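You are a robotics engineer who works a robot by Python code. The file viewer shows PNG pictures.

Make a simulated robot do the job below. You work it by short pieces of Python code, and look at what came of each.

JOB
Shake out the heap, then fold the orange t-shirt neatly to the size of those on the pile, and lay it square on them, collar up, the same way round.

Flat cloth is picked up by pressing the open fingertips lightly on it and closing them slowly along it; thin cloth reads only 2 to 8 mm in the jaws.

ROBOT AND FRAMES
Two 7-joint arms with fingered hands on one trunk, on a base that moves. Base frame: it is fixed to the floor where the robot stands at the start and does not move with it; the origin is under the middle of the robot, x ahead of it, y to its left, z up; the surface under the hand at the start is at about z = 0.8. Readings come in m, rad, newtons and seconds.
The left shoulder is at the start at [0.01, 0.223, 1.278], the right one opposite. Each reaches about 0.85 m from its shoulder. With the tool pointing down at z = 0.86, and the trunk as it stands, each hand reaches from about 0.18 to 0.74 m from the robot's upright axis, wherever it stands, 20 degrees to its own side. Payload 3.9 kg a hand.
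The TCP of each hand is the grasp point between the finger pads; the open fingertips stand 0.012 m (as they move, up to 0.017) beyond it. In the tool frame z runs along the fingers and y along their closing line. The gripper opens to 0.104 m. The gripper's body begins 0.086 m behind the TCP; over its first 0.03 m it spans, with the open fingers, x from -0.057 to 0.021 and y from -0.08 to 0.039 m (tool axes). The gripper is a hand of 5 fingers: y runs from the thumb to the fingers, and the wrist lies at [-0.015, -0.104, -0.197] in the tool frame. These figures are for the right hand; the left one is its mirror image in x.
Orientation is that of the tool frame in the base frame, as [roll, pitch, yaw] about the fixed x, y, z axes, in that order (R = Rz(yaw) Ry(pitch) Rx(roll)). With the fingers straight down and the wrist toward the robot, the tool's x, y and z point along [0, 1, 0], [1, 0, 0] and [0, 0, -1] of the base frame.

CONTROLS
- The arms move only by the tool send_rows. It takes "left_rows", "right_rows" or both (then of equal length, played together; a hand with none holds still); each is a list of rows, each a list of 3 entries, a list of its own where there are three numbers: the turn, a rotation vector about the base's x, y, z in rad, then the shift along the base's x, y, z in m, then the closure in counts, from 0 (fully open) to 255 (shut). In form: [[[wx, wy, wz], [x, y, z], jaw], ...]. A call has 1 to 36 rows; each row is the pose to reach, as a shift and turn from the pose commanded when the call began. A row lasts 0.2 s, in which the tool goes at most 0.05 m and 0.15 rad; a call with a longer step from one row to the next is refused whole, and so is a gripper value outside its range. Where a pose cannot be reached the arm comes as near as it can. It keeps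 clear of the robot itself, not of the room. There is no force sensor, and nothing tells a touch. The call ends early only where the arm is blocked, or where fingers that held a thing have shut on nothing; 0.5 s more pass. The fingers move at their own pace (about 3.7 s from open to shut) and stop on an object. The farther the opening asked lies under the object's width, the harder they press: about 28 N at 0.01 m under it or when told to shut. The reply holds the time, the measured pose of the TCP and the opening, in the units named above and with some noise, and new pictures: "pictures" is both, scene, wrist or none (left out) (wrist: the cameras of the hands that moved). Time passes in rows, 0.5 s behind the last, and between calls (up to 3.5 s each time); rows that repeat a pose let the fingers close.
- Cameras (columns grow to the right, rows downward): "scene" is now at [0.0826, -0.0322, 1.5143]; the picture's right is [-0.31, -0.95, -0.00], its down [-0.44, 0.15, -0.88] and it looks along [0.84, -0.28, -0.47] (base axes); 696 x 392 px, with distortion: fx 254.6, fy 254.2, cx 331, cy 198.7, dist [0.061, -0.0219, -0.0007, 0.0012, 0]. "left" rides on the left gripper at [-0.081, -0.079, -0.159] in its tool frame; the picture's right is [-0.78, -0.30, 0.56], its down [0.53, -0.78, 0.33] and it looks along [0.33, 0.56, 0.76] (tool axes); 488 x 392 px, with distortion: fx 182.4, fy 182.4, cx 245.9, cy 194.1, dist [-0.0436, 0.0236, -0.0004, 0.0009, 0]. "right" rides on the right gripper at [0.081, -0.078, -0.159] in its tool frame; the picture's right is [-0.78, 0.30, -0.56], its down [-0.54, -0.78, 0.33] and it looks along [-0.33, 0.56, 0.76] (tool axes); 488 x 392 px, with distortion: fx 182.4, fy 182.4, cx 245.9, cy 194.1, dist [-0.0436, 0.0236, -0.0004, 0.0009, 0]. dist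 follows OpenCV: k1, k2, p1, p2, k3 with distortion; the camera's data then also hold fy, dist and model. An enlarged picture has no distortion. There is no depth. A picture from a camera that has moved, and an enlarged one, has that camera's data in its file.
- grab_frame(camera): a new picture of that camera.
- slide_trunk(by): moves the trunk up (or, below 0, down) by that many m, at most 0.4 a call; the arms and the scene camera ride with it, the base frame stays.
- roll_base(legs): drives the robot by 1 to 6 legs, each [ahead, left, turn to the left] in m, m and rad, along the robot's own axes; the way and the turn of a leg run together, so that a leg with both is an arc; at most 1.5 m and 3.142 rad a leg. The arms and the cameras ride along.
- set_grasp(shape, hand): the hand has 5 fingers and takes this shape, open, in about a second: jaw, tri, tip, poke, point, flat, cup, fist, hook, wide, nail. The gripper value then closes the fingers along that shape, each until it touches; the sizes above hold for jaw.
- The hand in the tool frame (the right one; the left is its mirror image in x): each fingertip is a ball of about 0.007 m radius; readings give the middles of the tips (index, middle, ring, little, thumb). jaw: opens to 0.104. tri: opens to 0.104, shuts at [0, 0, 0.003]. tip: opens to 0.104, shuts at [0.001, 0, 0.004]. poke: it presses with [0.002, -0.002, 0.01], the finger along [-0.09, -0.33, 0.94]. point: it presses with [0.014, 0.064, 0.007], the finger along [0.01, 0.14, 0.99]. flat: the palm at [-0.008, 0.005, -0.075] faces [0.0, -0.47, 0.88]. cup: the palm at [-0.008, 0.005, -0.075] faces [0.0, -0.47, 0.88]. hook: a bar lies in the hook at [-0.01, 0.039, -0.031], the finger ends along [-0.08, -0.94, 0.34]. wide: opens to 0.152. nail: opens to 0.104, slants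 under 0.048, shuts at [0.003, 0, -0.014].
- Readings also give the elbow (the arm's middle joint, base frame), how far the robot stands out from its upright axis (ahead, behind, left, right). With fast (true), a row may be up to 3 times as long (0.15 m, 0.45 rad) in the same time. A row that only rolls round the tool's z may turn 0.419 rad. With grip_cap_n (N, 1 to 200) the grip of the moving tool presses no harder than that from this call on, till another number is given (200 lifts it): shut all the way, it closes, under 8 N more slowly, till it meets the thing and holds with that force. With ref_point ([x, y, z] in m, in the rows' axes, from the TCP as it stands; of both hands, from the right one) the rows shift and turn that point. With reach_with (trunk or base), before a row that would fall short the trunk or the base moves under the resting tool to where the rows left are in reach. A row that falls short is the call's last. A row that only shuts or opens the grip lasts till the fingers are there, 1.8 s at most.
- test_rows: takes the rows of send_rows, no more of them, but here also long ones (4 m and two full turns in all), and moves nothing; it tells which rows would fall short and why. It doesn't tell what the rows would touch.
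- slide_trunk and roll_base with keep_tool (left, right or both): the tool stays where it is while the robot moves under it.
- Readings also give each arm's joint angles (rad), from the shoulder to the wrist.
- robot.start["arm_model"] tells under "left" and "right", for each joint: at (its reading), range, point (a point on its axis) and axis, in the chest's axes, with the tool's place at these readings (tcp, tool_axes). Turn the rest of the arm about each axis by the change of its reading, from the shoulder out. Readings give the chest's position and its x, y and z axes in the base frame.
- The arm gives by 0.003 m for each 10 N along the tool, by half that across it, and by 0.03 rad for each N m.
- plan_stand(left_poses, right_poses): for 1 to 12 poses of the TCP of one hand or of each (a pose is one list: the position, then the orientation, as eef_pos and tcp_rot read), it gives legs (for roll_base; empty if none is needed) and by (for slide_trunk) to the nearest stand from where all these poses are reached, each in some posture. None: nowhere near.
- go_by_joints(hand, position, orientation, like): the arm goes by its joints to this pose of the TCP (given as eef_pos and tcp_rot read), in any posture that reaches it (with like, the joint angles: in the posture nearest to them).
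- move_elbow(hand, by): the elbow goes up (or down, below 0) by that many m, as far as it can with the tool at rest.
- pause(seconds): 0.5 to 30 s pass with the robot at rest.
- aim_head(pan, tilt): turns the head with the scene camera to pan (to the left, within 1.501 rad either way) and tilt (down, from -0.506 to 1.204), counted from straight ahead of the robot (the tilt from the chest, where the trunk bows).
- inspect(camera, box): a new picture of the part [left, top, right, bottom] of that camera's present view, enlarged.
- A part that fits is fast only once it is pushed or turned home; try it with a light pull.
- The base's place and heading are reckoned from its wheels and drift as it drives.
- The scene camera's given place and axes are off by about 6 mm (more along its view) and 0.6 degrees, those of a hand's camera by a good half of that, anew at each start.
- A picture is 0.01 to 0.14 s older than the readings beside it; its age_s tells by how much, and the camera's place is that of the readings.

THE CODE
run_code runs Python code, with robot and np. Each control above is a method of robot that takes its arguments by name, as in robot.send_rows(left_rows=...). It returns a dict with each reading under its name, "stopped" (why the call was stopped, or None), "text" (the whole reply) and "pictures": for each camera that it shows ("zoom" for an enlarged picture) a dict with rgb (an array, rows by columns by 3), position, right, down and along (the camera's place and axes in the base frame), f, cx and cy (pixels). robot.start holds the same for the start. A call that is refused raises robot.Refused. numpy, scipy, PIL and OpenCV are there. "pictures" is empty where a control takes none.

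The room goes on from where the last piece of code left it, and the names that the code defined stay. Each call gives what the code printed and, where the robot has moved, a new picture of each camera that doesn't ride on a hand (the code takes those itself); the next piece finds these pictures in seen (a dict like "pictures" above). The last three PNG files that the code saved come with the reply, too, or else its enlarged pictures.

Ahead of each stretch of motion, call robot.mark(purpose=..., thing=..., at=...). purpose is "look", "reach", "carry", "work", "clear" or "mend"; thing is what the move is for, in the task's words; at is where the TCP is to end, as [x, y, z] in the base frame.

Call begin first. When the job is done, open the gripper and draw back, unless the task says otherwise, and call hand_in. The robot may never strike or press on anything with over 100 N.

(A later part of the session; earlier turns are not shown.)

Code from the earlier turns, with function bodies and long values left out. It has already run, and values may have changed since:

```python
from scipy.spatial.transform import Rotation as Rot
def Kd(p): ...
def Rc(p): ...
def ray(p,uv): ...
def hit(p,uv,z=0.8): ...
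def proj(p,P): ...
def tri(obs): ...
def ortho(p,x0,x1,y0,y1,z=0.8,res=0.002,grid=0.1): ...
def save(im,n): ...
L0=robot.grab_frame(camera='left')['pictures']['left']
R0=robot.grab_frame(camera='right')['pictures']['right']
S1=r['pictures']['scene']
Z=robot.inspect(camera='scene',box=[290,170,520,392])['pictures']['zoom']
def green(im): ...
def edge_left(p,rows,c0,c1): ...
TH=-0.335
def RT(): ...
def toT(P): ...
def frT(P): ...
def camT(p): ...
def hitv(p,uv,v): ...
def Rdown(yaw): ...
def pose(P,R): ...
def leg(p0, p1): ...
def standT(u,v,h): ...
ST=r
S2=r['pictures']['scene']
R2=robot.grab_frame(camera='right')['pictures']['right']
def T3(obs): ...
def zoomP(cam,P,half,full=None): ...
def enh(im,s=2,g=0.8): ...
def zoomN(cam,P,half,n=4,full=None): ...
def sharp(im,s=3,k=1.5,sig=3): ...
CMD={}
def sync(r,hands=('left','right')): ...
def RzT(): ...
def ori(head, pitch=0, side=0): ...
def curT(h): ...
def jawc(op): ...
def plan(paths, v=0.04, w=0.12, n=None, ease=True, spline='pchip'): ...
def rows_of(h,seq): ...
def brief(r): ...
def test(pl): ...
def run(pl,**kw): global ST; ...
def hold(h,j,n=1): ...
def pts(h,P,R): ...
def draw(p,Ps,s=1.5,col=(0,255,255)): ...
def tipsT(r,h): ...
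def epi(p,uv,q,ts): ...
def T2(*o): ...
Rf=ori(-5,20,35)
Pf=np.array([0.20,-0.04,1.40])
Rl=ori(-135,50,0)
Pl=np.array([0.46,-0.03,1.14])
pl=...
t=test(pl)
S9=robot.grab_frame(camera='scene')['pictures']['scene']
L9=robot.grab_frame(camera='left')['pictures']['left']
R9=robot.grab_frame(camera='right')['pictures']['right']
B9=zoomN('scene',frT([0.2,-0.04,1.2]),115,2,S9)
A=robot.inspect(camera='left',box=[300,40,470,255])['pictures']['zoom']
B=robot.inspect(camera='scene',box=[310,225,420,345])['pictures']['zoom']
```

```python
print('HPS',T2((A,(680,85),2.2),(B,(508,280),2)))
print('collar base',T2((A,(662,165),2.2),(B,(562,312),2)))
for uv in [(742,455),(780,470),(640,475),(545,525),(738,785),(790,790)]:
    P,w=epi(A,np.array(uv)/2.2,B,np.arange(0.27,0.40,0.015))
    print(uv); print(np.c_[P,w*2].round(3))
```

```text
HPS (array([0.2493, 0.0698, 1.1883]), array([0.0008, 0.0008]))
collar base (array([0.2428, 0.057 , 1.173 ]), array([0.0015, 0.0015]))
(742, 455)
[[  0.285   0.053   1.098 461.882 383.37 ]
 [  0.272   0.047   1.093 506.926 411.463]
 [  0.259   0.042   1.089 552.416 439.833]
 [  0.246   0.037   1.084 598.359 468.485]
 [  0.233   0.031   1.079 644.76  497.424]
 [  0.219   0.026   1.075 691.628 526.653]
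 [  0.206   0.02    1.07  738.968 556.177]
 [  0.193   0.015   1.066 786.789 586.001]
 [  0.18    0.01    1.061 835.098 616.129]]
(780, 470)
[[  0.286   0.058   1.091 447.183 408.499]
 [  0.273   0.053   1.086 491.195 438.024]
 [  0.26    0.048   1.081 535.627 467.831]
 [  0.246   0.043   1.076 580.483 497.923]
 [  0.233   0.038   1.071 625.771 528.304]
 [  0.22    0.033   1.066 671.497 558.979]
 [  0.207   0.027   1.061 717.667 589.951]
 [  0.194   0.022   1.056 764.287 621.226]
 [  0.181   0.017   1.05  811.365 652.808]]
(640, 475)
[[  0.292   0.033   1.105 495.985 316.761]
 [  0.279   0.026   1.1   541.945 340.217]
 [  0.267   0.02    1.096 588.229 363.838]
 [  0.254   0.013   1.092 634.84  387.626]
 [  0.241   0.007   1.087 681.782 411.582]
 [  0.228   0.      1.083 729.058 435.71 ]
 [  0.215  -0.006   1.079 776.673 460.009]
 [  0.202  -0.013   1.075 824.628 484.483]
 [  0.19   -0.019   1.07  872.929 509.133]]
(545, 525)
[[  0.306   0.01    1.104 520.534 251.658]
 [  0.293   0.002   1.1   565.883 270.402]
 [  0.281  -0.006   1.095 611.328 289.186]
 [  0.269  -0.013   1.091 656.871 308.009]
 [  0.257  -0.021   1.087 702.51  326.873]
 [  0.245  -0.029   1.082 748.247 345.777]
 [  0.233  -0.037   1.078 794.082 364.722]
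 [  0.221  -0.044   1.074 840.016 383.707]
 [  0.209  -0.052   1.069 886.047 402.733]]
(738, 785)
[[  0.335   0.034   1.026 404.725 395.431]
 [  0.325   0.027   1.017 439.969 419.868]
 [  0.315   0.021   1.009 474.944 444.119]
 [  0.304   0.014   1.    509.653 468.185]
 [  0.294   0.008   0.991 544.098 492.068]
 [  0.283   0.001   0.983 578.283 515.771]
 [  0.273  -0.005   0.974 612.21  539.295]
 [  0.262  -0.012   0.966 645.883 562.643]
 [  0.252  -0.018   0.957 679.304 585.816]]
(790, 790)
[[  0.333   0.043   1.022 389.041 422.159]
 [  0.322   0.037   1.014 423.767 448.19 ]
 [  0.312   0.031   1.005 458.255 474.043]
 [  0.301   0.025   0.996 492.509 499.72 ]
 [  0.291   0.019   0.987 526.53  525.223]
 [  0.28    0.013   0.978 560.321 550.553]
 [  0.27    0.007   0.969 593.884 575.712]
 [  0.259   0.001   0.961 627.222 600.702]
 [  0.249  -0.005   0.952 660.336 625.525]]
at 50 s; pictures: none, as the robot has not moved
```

```python
P,w=epi(A,np.array((880,450))/2.2,B,np.arange(0.33,0.46,0.015)); print(np.c_[P,w*2].round(3))
for hd,sd in((-25,-90),(-35,-80),(-30,-70)):
    Rg=ori(hd,0,sd); Pg=np.array([0.244,0.022,1.074]); pre=Pg-0.07*Rg.apply([0,0,1])
    print(pts('left',pre,Rg)); test(plan({'left':[([0.37,0.07,1.11],ori(-80,30,-45),None),(pre,Rg,jawc(0.05)),(Pg,Rg,None)]}))
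```

```text
[[  0.228   0.058   1.065 587.525 597.522]
 [  0.215   0.054   1.06  632.462 632.584]
 [  0.201   0.05    1.055 677.95  668.077]
 [  0.188   0.046   1.05  723.999 704.007]
 [  0.175   0.041   1.044 770.619 740.383]
 [  0.161   0.037   1.039 817.822 777.214]
 [  0.148   0.033   1.034 865.619 814.508]
 [  0.134   0.029   1.028 914.02  852.273]
 [  0.121   0.025   1.023 963.037 890.519]]
{'wrist': array([0.2626, 0.3079, 1.059 ]), 'cam': array([0.2692, 0.2629, 1.155 ])}
20 rows: every row is in reach
{'wrist': array([0.3111, 0.2992, 1.1056]), 'cam': array([0.3006, 0.2405, 1.1935])}
19 rows: every row is in reach
{'wrist': array([0.2819, 0.2957, 1.1512]), 'cam': array([0.2693, 0.2239, 1.2284])}
19 rows: left hand would fall short: row 16, 17 (row 16: joint 4 at its end (1 is at the shoulder); short by 0.007 m and 0.052 rad; another posture of the arm reaches the last pose; with reach_with the robot looks for a place from which the rows are in reach)
at 50 s; pictures: scene
```

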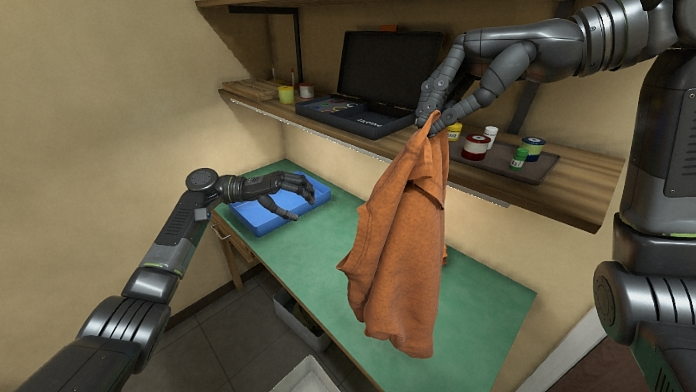

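```python
Rg=ori(-35,0,-83); Pg=np.array([0.243,0.023,1.074]); pre=Pg-0.065*Rg.apply([0,0,1])
robot.mark(purpose='reach',thing='left shoulder of the orange t-shirt',at=list(map(float,frT(Pg))))
r=run(plan({'left':[([0.38,0.07,1.11],ori(-85,28,-42),None),(pre,Rg,jawc(0.048))]}),pictures='both')
L10=r['pictures']['left']; S10=r['pictures']['scene']
A10=zoomP('left',frT(Pg),70,L10); B10=zoomP('scene',frT(Pg),45,S10)
M=np.vstack([Pg,[0.249,0.038,1.084],tipsT(r,'left'),tipsT(r,'left')[[0,4]]+Pg-pre])
def drawE(p,M,s,g=0.7):
    q=dict(p); q['rgb']=(255*(p['rgb']/255.)**g).astype(np.uint8); return draw(q,M,s)
save(drawE(A10,M,2),'a.png'); save(drawE(B10,M,1.5),'b.png')
```

```text
left T [0.2791 0.0768 1.0835] open 0.0487 elbow [0.22 0.56 0.97] q [-0.262, 0.333, -0.126, 2.384, 0.789, -0.634, 1.082]
right T [ 0.1985 -0.0391  1.4009] open 0.0 elbow [-0.07 -0.14  1.23] q [1.346, 0.347, -0.243, 1.688, 1.604, -1.686, 0.504]
t 54.3 stopped None chest [-0.026  0.339  1.276] [-0.391, 0.0]
at 54 s; pictures: scene, a.png, b.png
```

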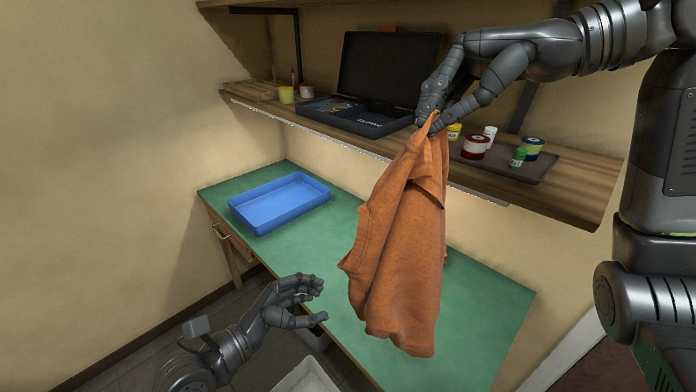

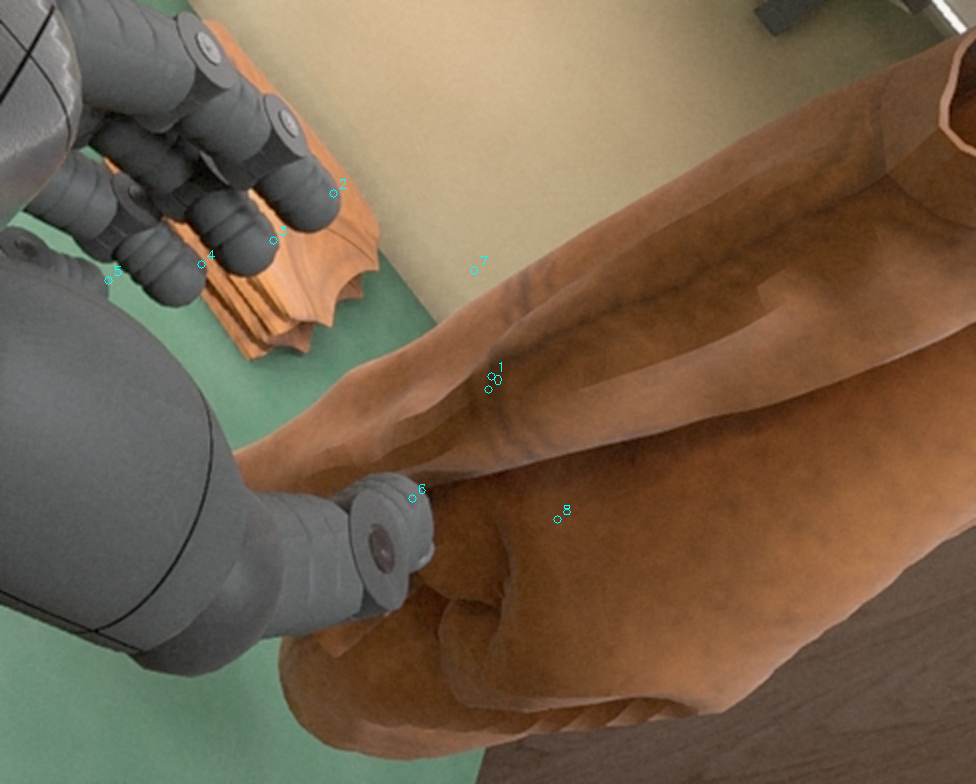

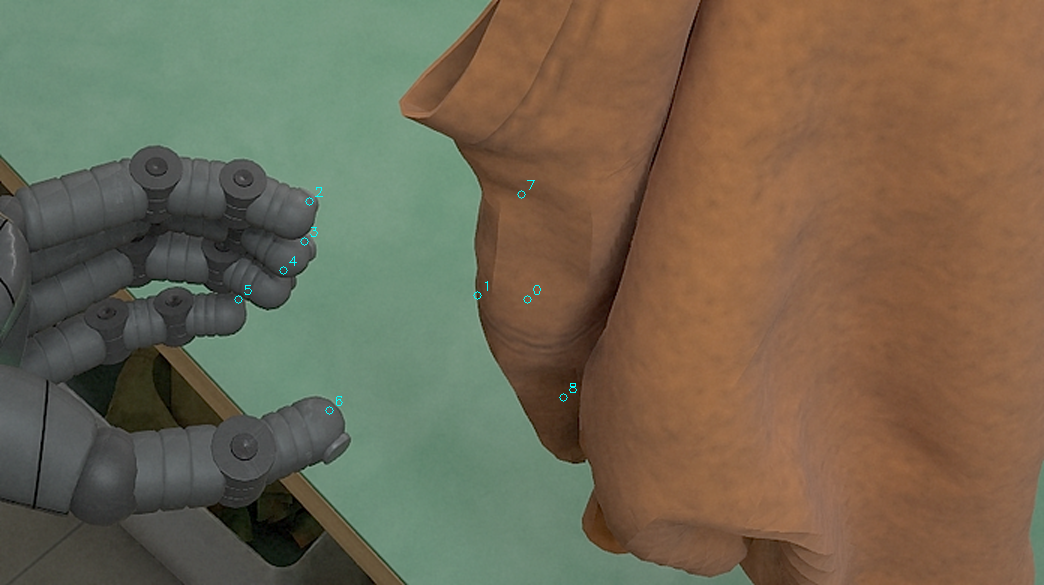

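```python
Pg2=Pg+0.003*Rg.apply([0,1,0])+0.002*Rg.apply([0,0,1])
pl=plan({'left':[(Pg2,Rg,None)]},v=0.025); pl['left']+=[(Pg2,Rg,255)]
r=run(pl,pictures='both')
A=zoomP('left',frT(Pg),60,r['pictures']['left']); B=zoomP('scene',frT(Pg),45,r['pictures']['scene'])
save(enh(A['rgb'],2,0.7),'a.png'); save(enh(B['rgb'],1.5,0.7),'b.png')
```

```text
left T [0.2431 0.0206 1.0748] open 0.0 elbow [0.2  0.51 0.96] q [-0.143, 0.216, -0.328, 2.29, 0.506, -0.632, 1.206]
right T [ 0.1982 -0.0397  1.4008] open 0.0 elbow [-0.07 -0.14  1.23] q [1.344, 0.347, -0.243, 1.688, 1.602, -1.686, 0.504]
t 59.2 stopped None chest [-0.026  0.339  1.277] [-0.391, 0.0]
at 59 s; pictures: scene, a.png, b.png
```

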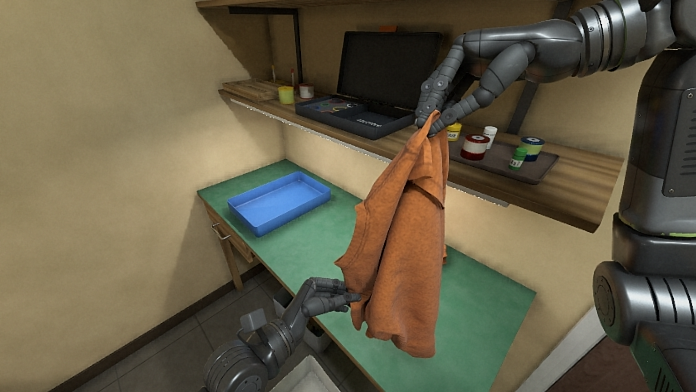

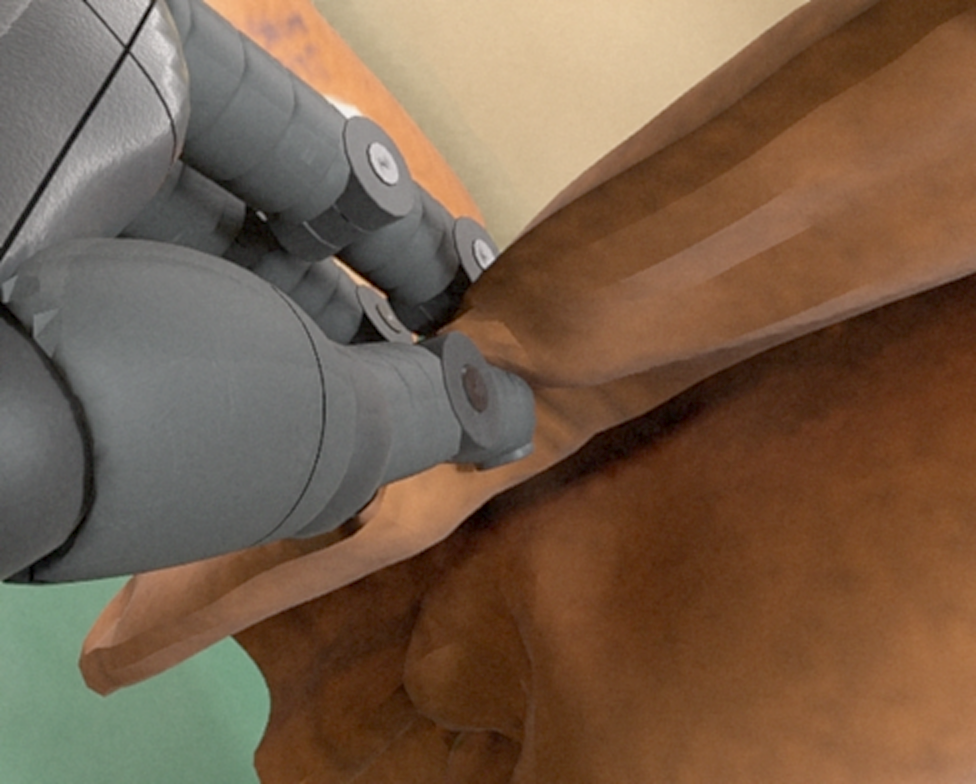

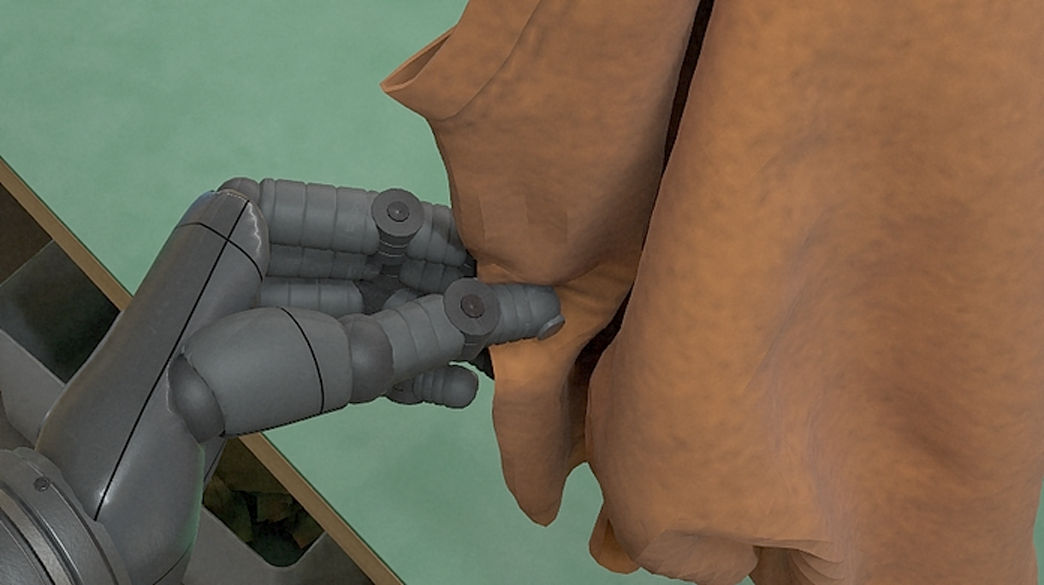

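```python
RR=ori(-65,25,30); PR=np.array([0.125,-0.09,1.34]); RL=ori(-60,25,-15); PL=np.array([0.425,0.02,1.34])
pl=plan({'right':[([0.16,-0.065,1.38],ori(-35,22,33),None),(PR,RR,None)],'left':[([0.38,0.02,1.19],ori(-48,12,-50),None),(PL,RL,None)]})
for a,b in zip(pl['right'][::2],pl['left'][::2]): print(np.linalg.norm(a[0]-b[0]).round(3),pts('right',*a[:2]),pts('left',*b[:2]))
t=test(pl)
if 'short' not in t['text']:
    robot.mark(purpose='work',thing='orange t-shirt: hold it open by the shoulders',at=list(map(float,frT(PL))))
    r=run(pl,pictures='both')
    B=zoomP('scene',frT([0.27,-0.03,1.15]),130,r['pictures']['scene']); save(enh(B['rgb'],1.6,0.7),'a.png')
    save(np.hstack([r['pictures']['left']['rgb'],r['pictures']['right']['rgb']]),'b.png')
```

```text
0.328 {'wrist': array([ 0.0301, -0.1454,  1.5071]), 'cam': array([ 0.059 , -0.0479,  1.5378])} {'wrist': array([0.2917, 0.2402, 1.0998]), 'cam': array([0.2785, 0.1831, 1.1884])}
0.312 {'wrist': array([-0.0031, -0.1178,  1.5008]), 'cam': array([ 0.0444, -0.0275,  1.5303])} {'wrist': array([0.3589, 0.2348, 1.1716]), 'cam': array([0.3255, 0.1699, 1.2487])}
0.305 {'wrist': array([-0.0281, -0.0874,  1.4913]), 'cam': array([ 0.0363, -0.0079,  1.5199])} {'wrist': array([0.4043, 0.2257, 1.248 ]), 'cam': array([0.353 , 0.1556, 1.3091])}
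0.301 {'wrist': array([-0.0435, -0.0545,  1.4801]), 'cam': array([0.0356, 0.011 , 1.5073])} {'wrist': array([0.4174, 0.2173, 1.3216]), 'cam': array([0.353 , 0.1443, 1.3642])}
0.306 {'wrist': array([-0.0491, -0.0212,  1.4647]), 'cam': array([0.0419, 0.0272, 1.4902])} {'wrist': array([0.414 , 0.2104, 1.3921]), 'cam': array([0.3419, 0.1357, 1.4145])}
0.317 {'wrist': array([-0.0464,  0.0057,  1.4476]), 'cam': array([0.052 , 0.0376, 1.472 ])} {'wrist': array([0.3997, 0.2039, 1.453 ]), 'cam': array([0.3248, 0.1287, 1.4566])}
12 rows: every row is in reach
left T [0.4245 0.0216 1.3411] open 0.0 elbow [0.49 0.36 1.23] q [1.309, 0.654, -0.497, 1.983, 0.977, -1.592, 0.775]
right T [ 0.1237 -0.0895  1.341 ] open 0.0 elbow [-0.22 -0.16  1.26] q [1.421, 0.838, -0.588, 2.414, 0.998, -1.763, 1.489]
t 62.9 stopped None chest [-0.026  0.338  1.277] [-0.391, 0.0]
at 63 s; pictures: scene, a.png, b.png
```

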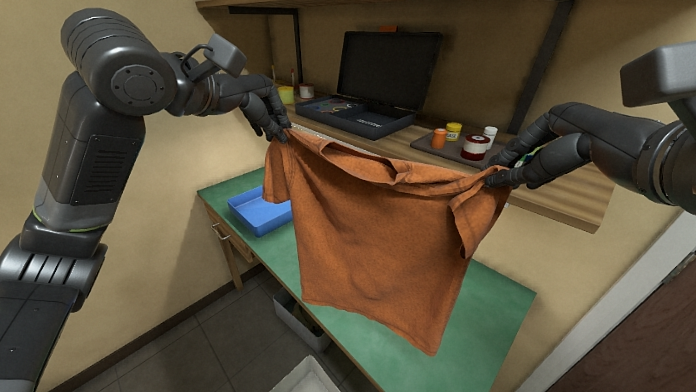

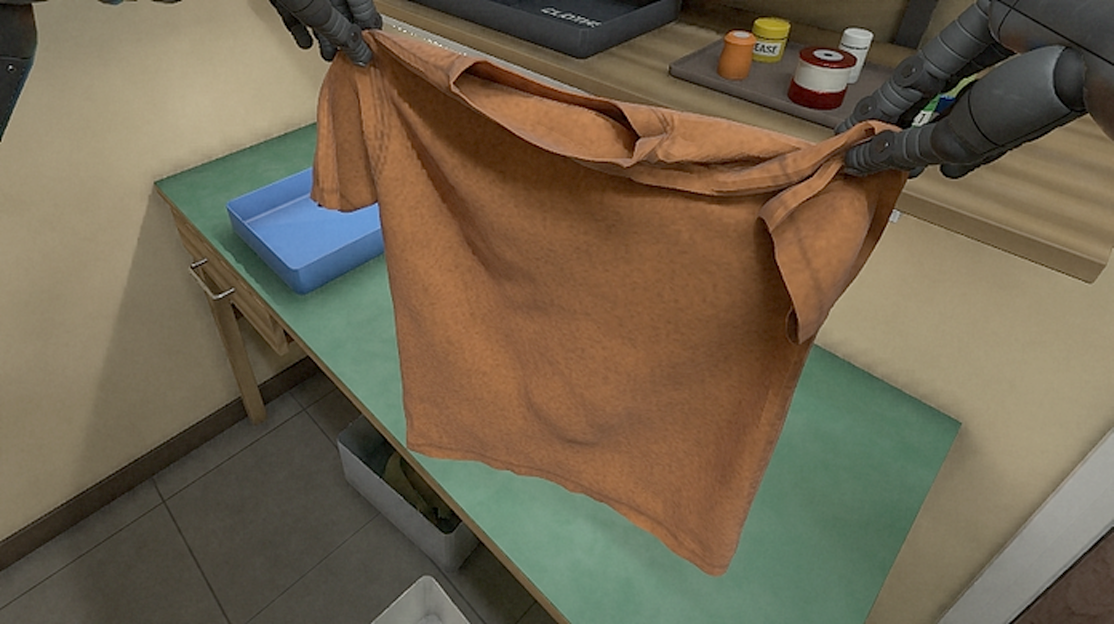

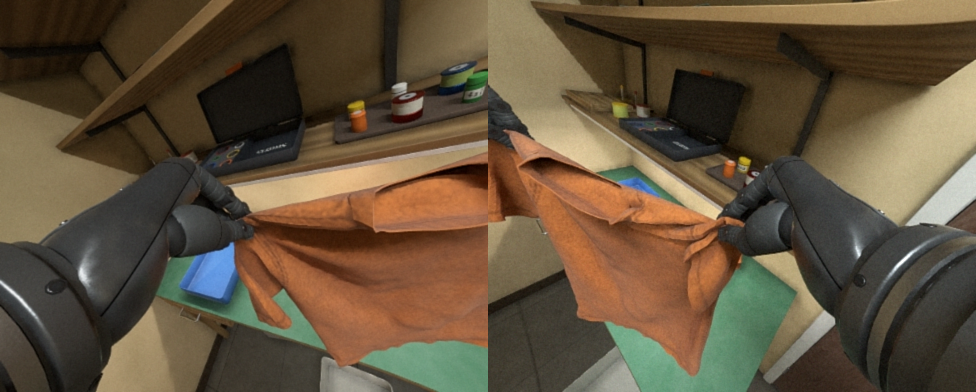

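```python
def shake_rows(h):
    P,R,j=curT(h); f=Rot.from_euler('z',np.radians(-70)).apply([1,0,0]); up=np.array([0,0,1.])
    offs=[0.05*up-0.02*f,0.07*up-0.03*f,-0.05*up+0.01*f,-0.05*up+0.01*f,0.07*up-0.03*f,0.07*up-0.03*f,-0.05*up+0.01*f,-0.05*up+0.01*f,0.07*up-0.03*f,0.07*up-0.03*f,-0.04*up+0.01*f,-0.04*up+0.01*f,-0.01*up,0*up]
    return [(P+o,R,j) for o in offs]
pl={h:shake_rows(h) for h in('left','right')}
t=test(pl)
if 'short' not in t['text']:
    robot.mark(purpose='work',thing='orange t-shirt: shake it out',at=list(map(float,CMD['left'][0])))
    r=run(pl,fast=True,pictures='none')
    r=robot.pause(seconds=1.5)
    S11=robot.grab_frame(camera='scene')['pictures']['scene']; L11=robot.grab_frame(camera='left')['pictures']['left']; R11=robot.grab_frame(camera='right')['pictures']['right']
    B=zoomP('scene',frT([0.27,-0.03,1.15]),130,S11); save(enh(B['rgb'],1.6,0.7),'a.png')
    save(enh(L11['rgb'],2,0.7),'b.png'); save(enh(R11['rgb'],2,0.7),'c.png')
```

```text
14 rows: every row is in reach
left T [0.4248 0.0208 1.3411] open 0.0 elbow [0.49 0.38 1.24] q [1.374, 0.731, -0.604, 1.981, 1.035, -1.511, 0.827]
right T [ 0.1244 -0.0908  1.3402] open 0.0 elbow [-0.26 -0.15  1.3 ] q [1.618, 0.977, -0.836, 2.414, 1.059, -1.595, 1.592]
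t 67.8 stopped None chest [-0.026  0.337  1.277] [-0.391, 0.0]
at 70 s; pictures: scene, a.png, b.png, c.png
```

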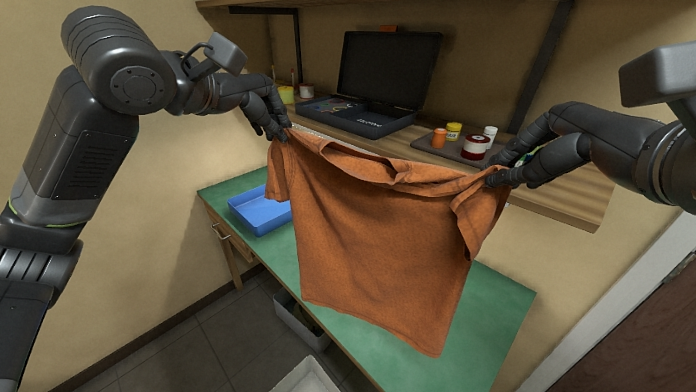

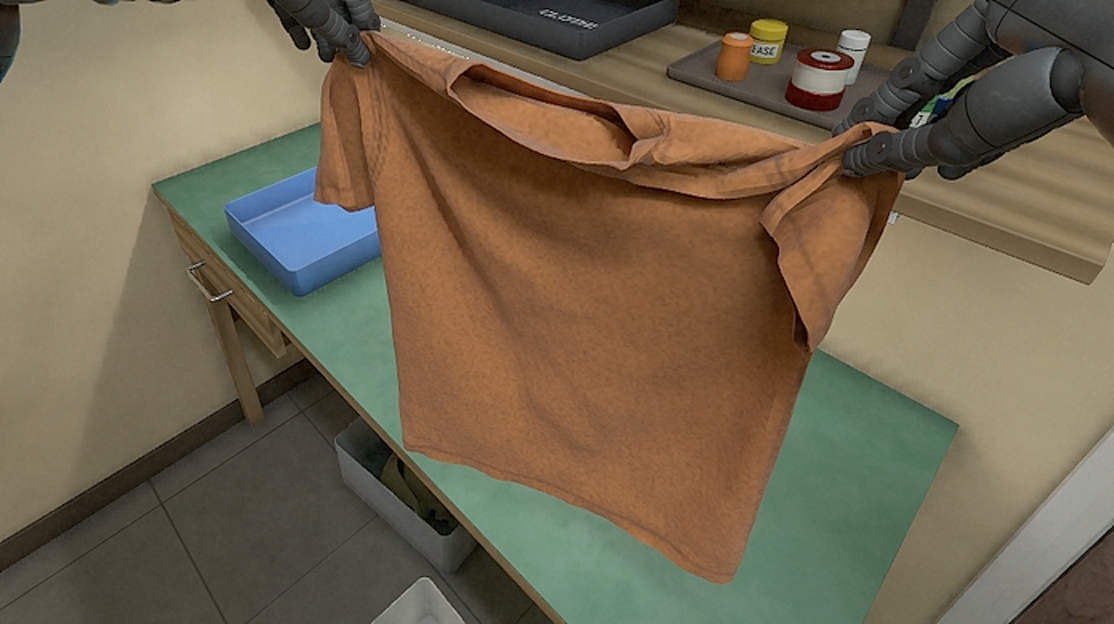

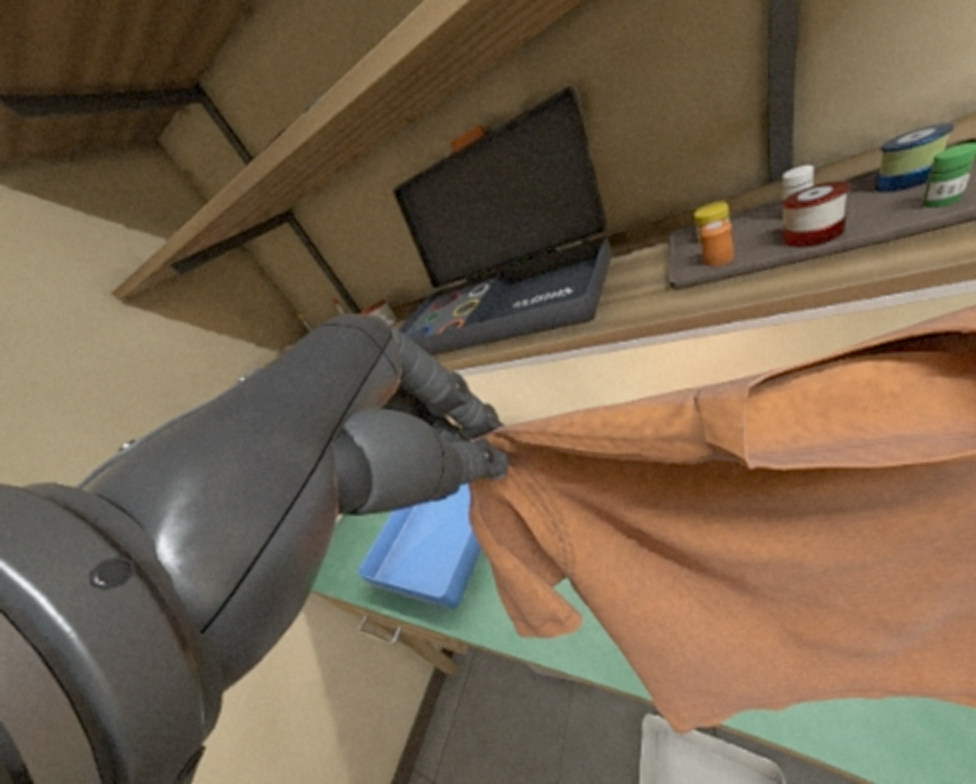

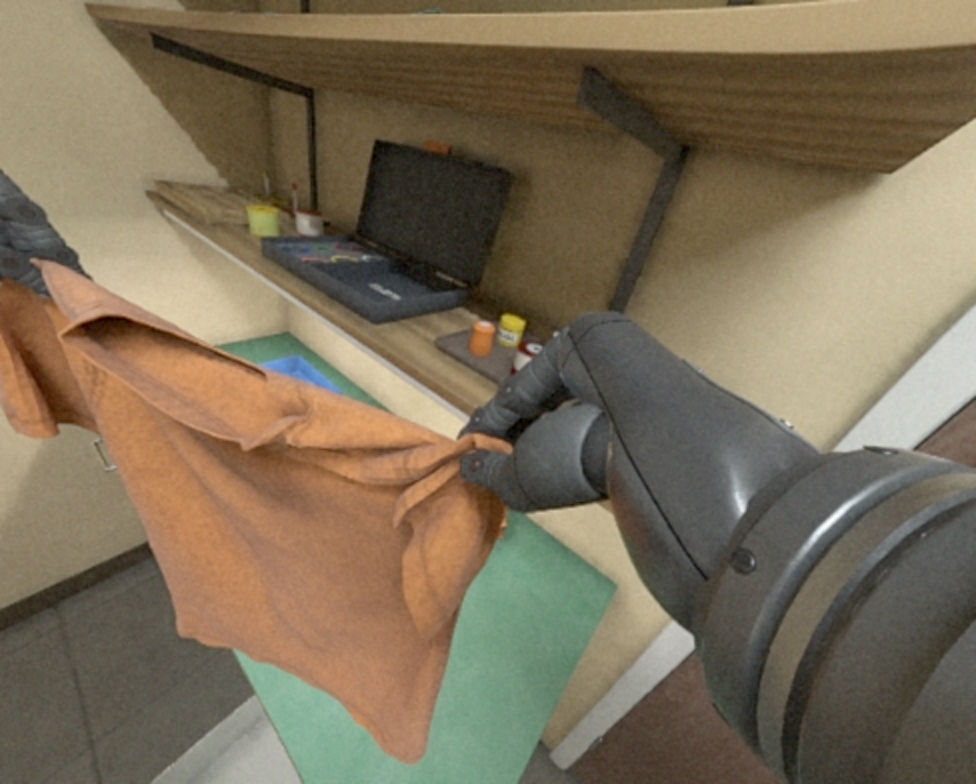

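```python
print('hem L',T2((B,(404,448),1.6),(L11,(672,729),2),(R11,(178,633),2)))
print('hem R',T2((B,(725,583),1.6),(R11,(415,762),2)))
print('armpit L',T2((B,(374,200),1.6),(L11,(567,577),2)))
print('HPS L',T2((B,(450,95),1.6),(L11,(748,466),2),(R11,(60,335),2)))
print('HPS R',T2((B,(630,166),1.6),(R11,(243,446),2)))
AM=robot.start['arm_model']
def fk(h,q):
    m=AM[h]; R=np.eye(3); t=np.zeros(3); P=[];Ax=[]
    for i in range(7):
        p=R@np.array(m['point'][i])+t; a=R@np.array(m['axis'][i]); a/=np.linalg.norm(a); P.append(p);Ax.append(a)
        Ri=Rot.from_rotvec(a*(q[i]-m['at'][i])).as_matrix(); R=Ri@R; t=Ri@(t-p)+p
    return R@np.array(m['tcp'])+t, R@np.array(m['tool_axes']).T, np.array(P), np.array(Ax)
def chestT(r): return toT(r['chest position']), RT().T@np.array(r['chest axes']).T
c,Rc_=chestT(ST)
for h in('left','right'):
    p,R,P,Ax=fk(h,ST[h+'_joint angles']); print(h,c+Rc_@p,toT(ST[h+'_eef_pos']),c+Rc_@P[3],toT(ST[h+'_elbow']))
# how far does the trunk reach when it is lowered? (tests only)
hd=ST['robot x, y, heading']
for dist in (0.7,0.75,0.8,0.85,0.9,0.95):
    P=np.array([hd[0],hd[1],0])+Rot.from_euler('z',hd[2]).apply([dist,-0.22,0.81])
    r=robot.plan_stand(right_poses=[pose(P,Rdown(hd[2]))]); print(dist,r['text'].replace('\n',' '))
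```

```text
hem L (array([0.4071, 0.0425, 0.9036]), array([0.0023, 0.0003, 0.0021]))
hem R (array([ 0.0979, -0.0681,  0.9367]), array([0.0011, 0.0011]))
armpit L (array([0.4287, 0.0274, 1.2105]), array([0.0029, 0.0029]))
HPS L (array([0.3171, 0.0347, 1.3482]), array([0.0041, 0.0021, 0.0043]))
HPS R (array([ 0.2175, -0.0081,  1.3232]), array([0.0012, 0.0012]))
left [0.4253 0.0227 1.3422] [0.4248 0.0208 1.3411] [0.4946 0.3844 1.2435] [0.493  0.3844 1.244 ]
right [ 0.1252 -0.0891  1.3416] [ 0.1244 -0.0908  1.3402] [-0.257  -0.1483  1.3003] [-0.259  -0.1473  1.3   ]
0.7 legs: [] by: -0.3
0.75 legs: [[0.0, 0.0, 0.262]] by: -0.3
0.8 legs: [[0.0, 0.0, 0.524]] by: -0.3
0.85 legs: [[0.0, -0.075, 0.0], [0.0, 0.0, 1.047]] by: -0.3
0.9 legs: [[0.225, -0.525, 0.0], [0.0, 0.0, 1.047]] by: -0.2
0.95 legs: [[0.3, -0.525, 0.0], [0.0, 0.0, 1.047]] by: -0.2
at 70 s; pictures: scene
```

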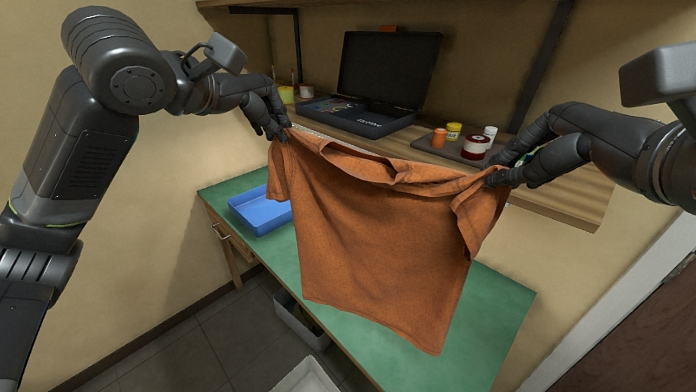

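```python
print('back wall',toT(hit(L9,[(447,211),(487,208)],0.0)))
save(ortho(camT(L9),-2.0,0.6,-0.8,1.2,z=0.0,res=0.005,grid=0.2),'a.png')
save(np.hstack([ortho(camT(p),-1.6,0.6,-0.8,1.4,z=0.0,res=0.005,grid=0.2) for p in (L0,R2)]),'b.png')
for z in (0.15,0.2,0.25,0.3):
    P=hit(Z,[(215,314),(270,323),(165,327)],z); Q=hit(L0,np.array([(752,634),(708,690),(860,641)])/2,z); W=hit(R0,np.array([(105,475),(146,525),(150,570)])/2,z)
    print(z,P[:,:2].round(3).tolist(),Q[:,:2].round(3).tolist(),W[:,:2].round(3).tolist())
print('leg',T3([(S2,(379,357)),(S1,(358,333))]))
```

```text
back wall [[-1.22   -0.5799  0.    ]
 [-1.2196 -0.3881  0.    ]]
0.15 [[0.26, 0.053], [0.261, -0.087], [0.213, 0.173]] [[0.269, 0.03], [0.195, 0.181], [0.215, -0.145]] [[0.259, -0.059], [0.207, -0.169], [0.144, -0.224]]
0.2 [[0.252, 0.052], [0.253, -0.083], [0.207, 0.167]] [[0.276, 0.025], [0.205, 0.169], [0.224, -0.142]] [[0.258, -0.072], [0.208, -0.177], [0.149, -0.229]]
0.25 [[0.245, 0.05], [0.246, -0.08], [0.202, 0.161]] [[0.283, 0.02], [0.215, 0.158], [0.233, -0.14]] [[0.256, -0.085], [0.21, -0.184], [0.153, -0.234]]
0.3 [[0.238, 0.048], [0.239, -0.076], [0.196, 0.154]] [[0.29, 0.015], [0.226, 0.146], [0.243, -0.137]] [[0.254, -0.098], [0.211, -0.192], [0.157, -0.238]]
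leg (array([ 0.0213, -0.0411, -0.0613]), array([0.0083, 0.0083]))
at 70 s; pictures: a.png, b.png
```

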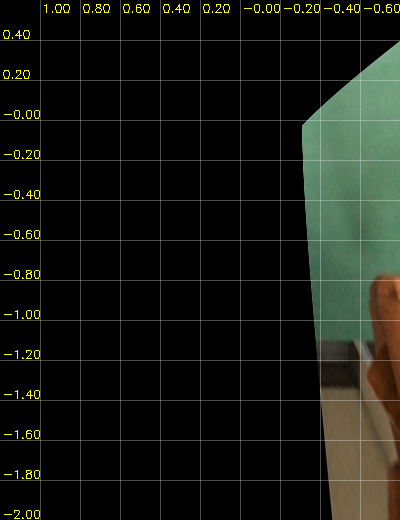

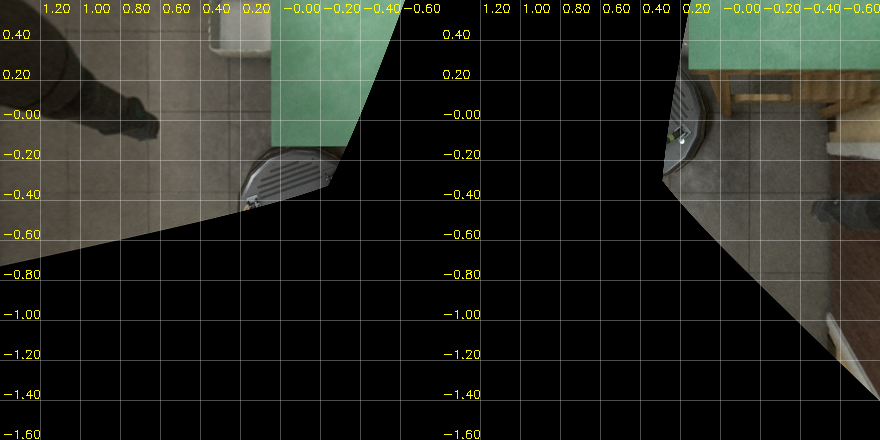

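```python
def goT(stands,**kw):
    global ST
    p=np.array(ST['robot x, y, heading']); legs=[]
    for u,v,h in stands:
        w=standT(u,v,np.radians(h)); legs.append(leg(p,w)); p=w
    r=robot.roll_base(legs=legs,**kw); ST=r; sync(r); brief(r); print('stand',standnow()); return r
def standnow(): 
    x,y,h=ST['robot x, y, heading']; P=toT([x,y,0]); return np.array([P[0],P[1],np.degrees(h-TH)])
robot.mark(purpose='carry',thing='orange t-shirt to the end of the table',at=list(map(float,frT([-0.04,0.04,1.10]))))
r=goT([(-0.40,0.235,-25)])
```

```text
left T [0.1162 0.1614 1.3418] open 0.0 elbow [0.02 0.52 1.24] q [1.374, 0.73, -0.604, 1.979, 1.033, -1.51, 0.826]
right T [-0.1054 -0.0701  1.3412] open 0.0 elbow [-0.42 -0.29  1.3 ] q [1.62, 0.976, -0.836, 2.416, 1.061, -1.597, 1.593]
t 73.5 stopped None chest [-0.428  0.249  1.277] [-0.391, 0.0]
stand [ -0.4029   0.2352 -25.1528]
at 74 s; pictures: scene
```

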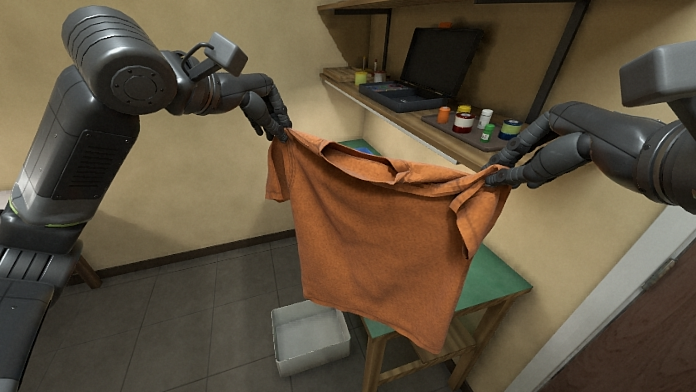

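```python
r=robot.slide_trunk(by=-0.2); ST=r; sync(r); brief(r); print(r['chest axes'])
RR=ori(-8,32,25); RL=ori(-5,32,-12)
PR=np.array([-0.07,-0.278,1.03]); PL=np.array([-0.07,0.042,1.06])
pl=plan({'right':[(PR,RR,None)],'left':[(PL,RL,None)]})
for a,b in zip(pl['right'][::2],pl['left'][::2]): print(np.linalg.norm(a[0]-b[0]).round(3),pts('right',*a[:2]),pts('left',*b[:2]))
t=test(pl)
```

```text
left T [0.1149 0.1618 1.1431] open 0.0 elbow [0.06 0.48 1.02] q [1.473, 0.672, -0.449, 2.098, 1.031, -1.693, 0.855]
right T [-0.1064 -0.0692  1.142 ] open 0.0 elbow [-0.33 -0.29  1.07] q [1.627, 0.803, -0.503, 2.499, 1.11, -1.909, 1.569]
t 78.8 stopped None chest [-0.39   0.231  1.074] [-0.191, 0.2]
[[0.7069, -0.6926, -0.1436], [0.6998, 0.7143, 0.0001], [0.1025, -0.1006, 0.9896]]
0.314 {'wrist': array([-0.302 , -0.0753,  1.2355]), 'cam': array([-0.2279, -0.0033,  1.2598])} {'wrist': array([-0.0125,  0.2997,  1.2608]), 'cam': array([-0.0431,  0.198 ,  1.2605])}
0.299 {'wrist': array([-0.2928, -0.1652,  1.1968]), 'cam': array([-0.2311, -0.0819,  1.22  ])} {'wrist': array([-0.0956,  0.2427,  1.2306]), 'cam': array([-0.1094,  0.1374,  1.2292])}
0.301 {'wrist': array([-0.2795, -0.2551,  1.1592]), 'cam': array([-0.2316, -0.1627,  1.1804])} {'wrist': array([-0.1748,  0.1816,  1.1994]), 'cam': array([-0.1715,  0.0754,  1.1977])}
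0.317 {'wrist': array([-0.2645, -0.3334,  1.1272]), 'cam': array([-0.2297, -0.2348,  1.1462])} {'wrist': array([-0.2404,  0.1254,  1.1713]), 'cam': array([-0.2221,  0.0208,  1.1699])}
8 rows: every row is in reach
at 79 s; pictures: scene
```

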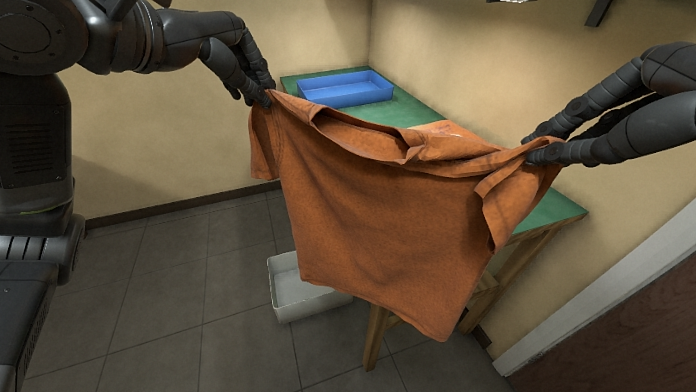

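```python
RR=ori(-8,32,25); RL=ori(-12,25,-12)
PR=np.array([-0.035,-0.278,1.03]); PL=np.array([-0.035,0.042,1.06])
pl=plan({'right':[([-0.10,-0.17,1.08],ori(-35,28,28),None),(PR,RR,None)],'left':[([0.02,0.11,1.10],ori(-24,25,-13),None),(PL,RL,None)]},v=0.035)
print([np.linalg.norm(a[0]-b[0]).round(3) for a,b in zip(pl['right'],pl['left'])])
t=test(pl)
if 'short' not in t['text']:
    robot.mark(purpose='carry',thing='orange t-shirt to the end of the table',at=list(map(float,frT(PL))))
    r=run(pl,pictures='both')
    save(np.hstack([r['pictures']['left']['rgb'],r['pictures']['right']['rgb']]),'b.png')
```

```text
[np.float64(0.315), np.float64(0.307), np.float64(0.304), np.float64(0.305), np.float64(0.307), np.float64(0.31), np.float64(0.314), np.float64(0.319), np.float64(0.321)]
9 rows: every row is in reach
left T [-0.0329  0.041   1.0585] open 0.0 elbow [0.03 0.34 1.19] q [2.093, 0.218, -1.407, 2.231, 0.983, -1.998, 2.065]
right T [-0.0333 -0.2783  1.0289] open 0.0 elbow [-0.49 -0.3   0.99] q [0.852, 1.203, -0.304, 1.785, 1.77, -0.831, 0.01]
t 82.8 stopped None chest [-0.39   0.229  1.074] [-0.191, 0.2]
at 83 s; pictures: scene, b.png
```

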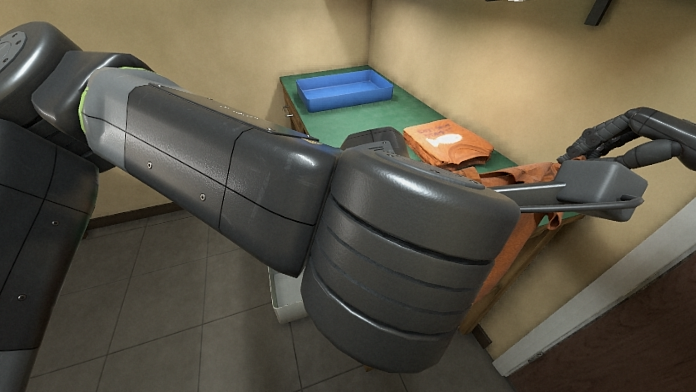

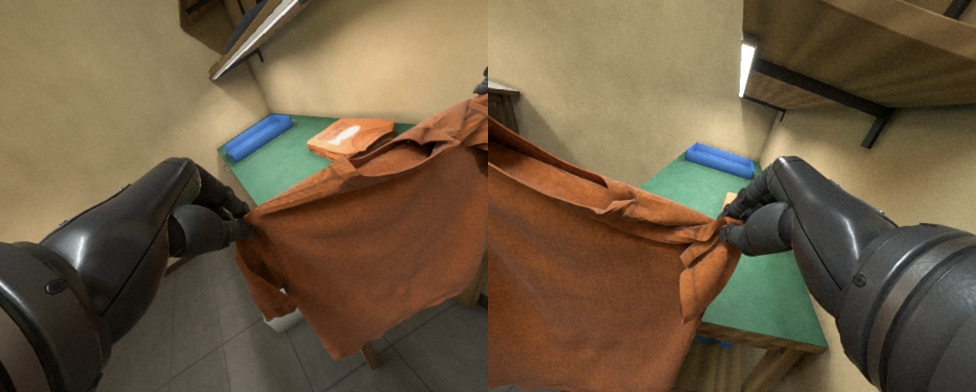

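```python
RR=ori(-8,25,25); RL=ori(-10,20,-12)
pl=plan({'right':[([0.04,-0.305,0.965],None,None),([0.105,-0.308,0.925],RR,None)],'left':[([0.055,0.016,0.99],None,None),([0.13,0.013,0.94],RL,None)]},v=0.03)
t=test(pl)
if 'short' not in t['text']:
    robot.mark(purpose='work',thing='orange t-shirt: spread it on the table',at=list(map(float,frT([0.39,0.013,0.94]))))
    r=run(pl,pictures='both')
    save(np.hstack([r['pictures']['left']['rgb'],r['pictures']['right']['rgb']]),'a.png')
    s=standnow()
    r=goT([(s[0]+0.255,s[1],s[2])])
    save(np.hstack([robot.grab_frame(camera=c)['pictures'][c]['rgb'] for c in('left','right')]),'b.png')
```

```text
9 rows: every row is in reach
left T [0.132  0.0124 0.938 ] open 0.0 elbow [0.06 0.38 1.14] q [1.963, 0.391, -1.812, 1.904, 0.714, -1.429, 1.965]
right T [ 0.1066 -0.3082  0.9237] open 0.0 elbow [-0.34 -0.27  0.95] q [1.143, 0.744, -0.564, 1.192, 1.585, -0.927, -0.243]
t 87.6 stopped None chest [-0.389  0.229  1.074] [-0.191, 0.2]
left T [0.3897 0.0149 0.938 ] open 0.0 elbow [0.31 0.39 1.14] q [1.963, 0.391, -1.813, 1.904, 0.712, -1.431, 1.965]
right T [ 0.3659 -0.3061  0.9245] open 0.0 elbow [-0.08 -0.27  0.95] q [1.143, 0.745, -0.564, 1.194, 1.585, -0.929, -0.241]
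t 90.8 stopped None chest [-0.133  0.228  1.074] [-0.192, 0.2]
stand [ -0.1436   0.2354 -24.7518]
at 91 s; pictures: scene, a.png, b.png
```

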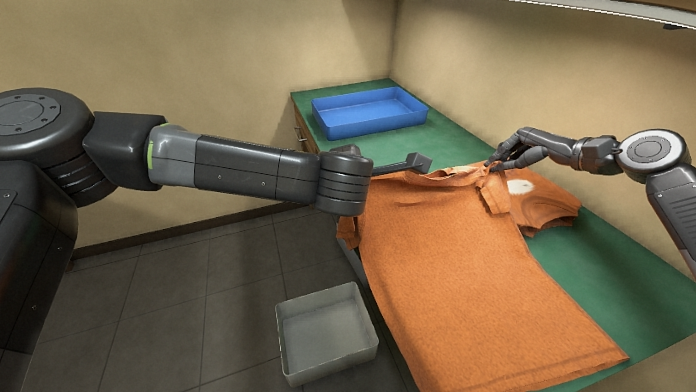

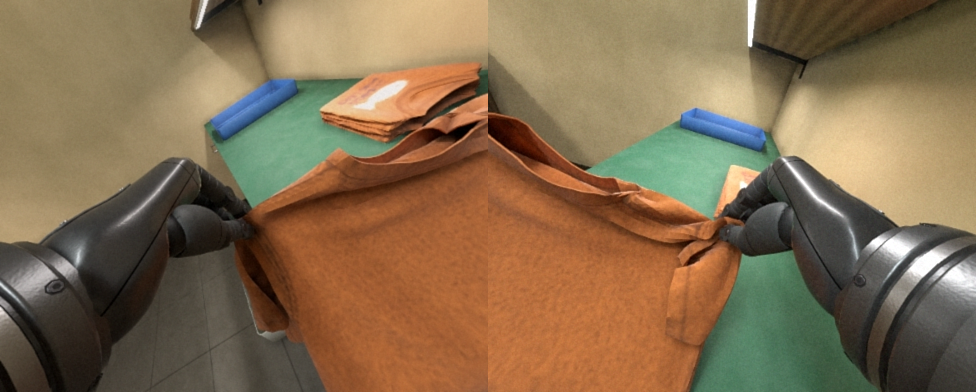

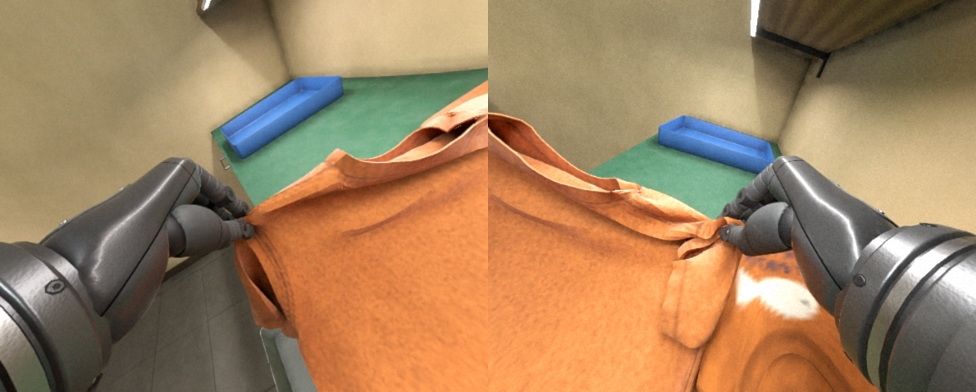

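```python
robot.mark(purpose='look',thing='spread orange t-shirt',at=list(map(float,CMD['left'][0])))
r=robot.aim_head(pan=-0.28,tilt=0.85); S12=r['pictures']['scene']
save(ortho(camT(S12),-0.1,0.6,-0.6,0.1,z=0.803,res=0.001,grid=0.05),'a.png')
B=zoomP('scene',frT([0.33,-0.2,0.88]),90,S12); save(enh(B['rgb'],1.6,0.9),'b.png')
```

```text
at 92 s; pictures: scene, a.png, b.png
```

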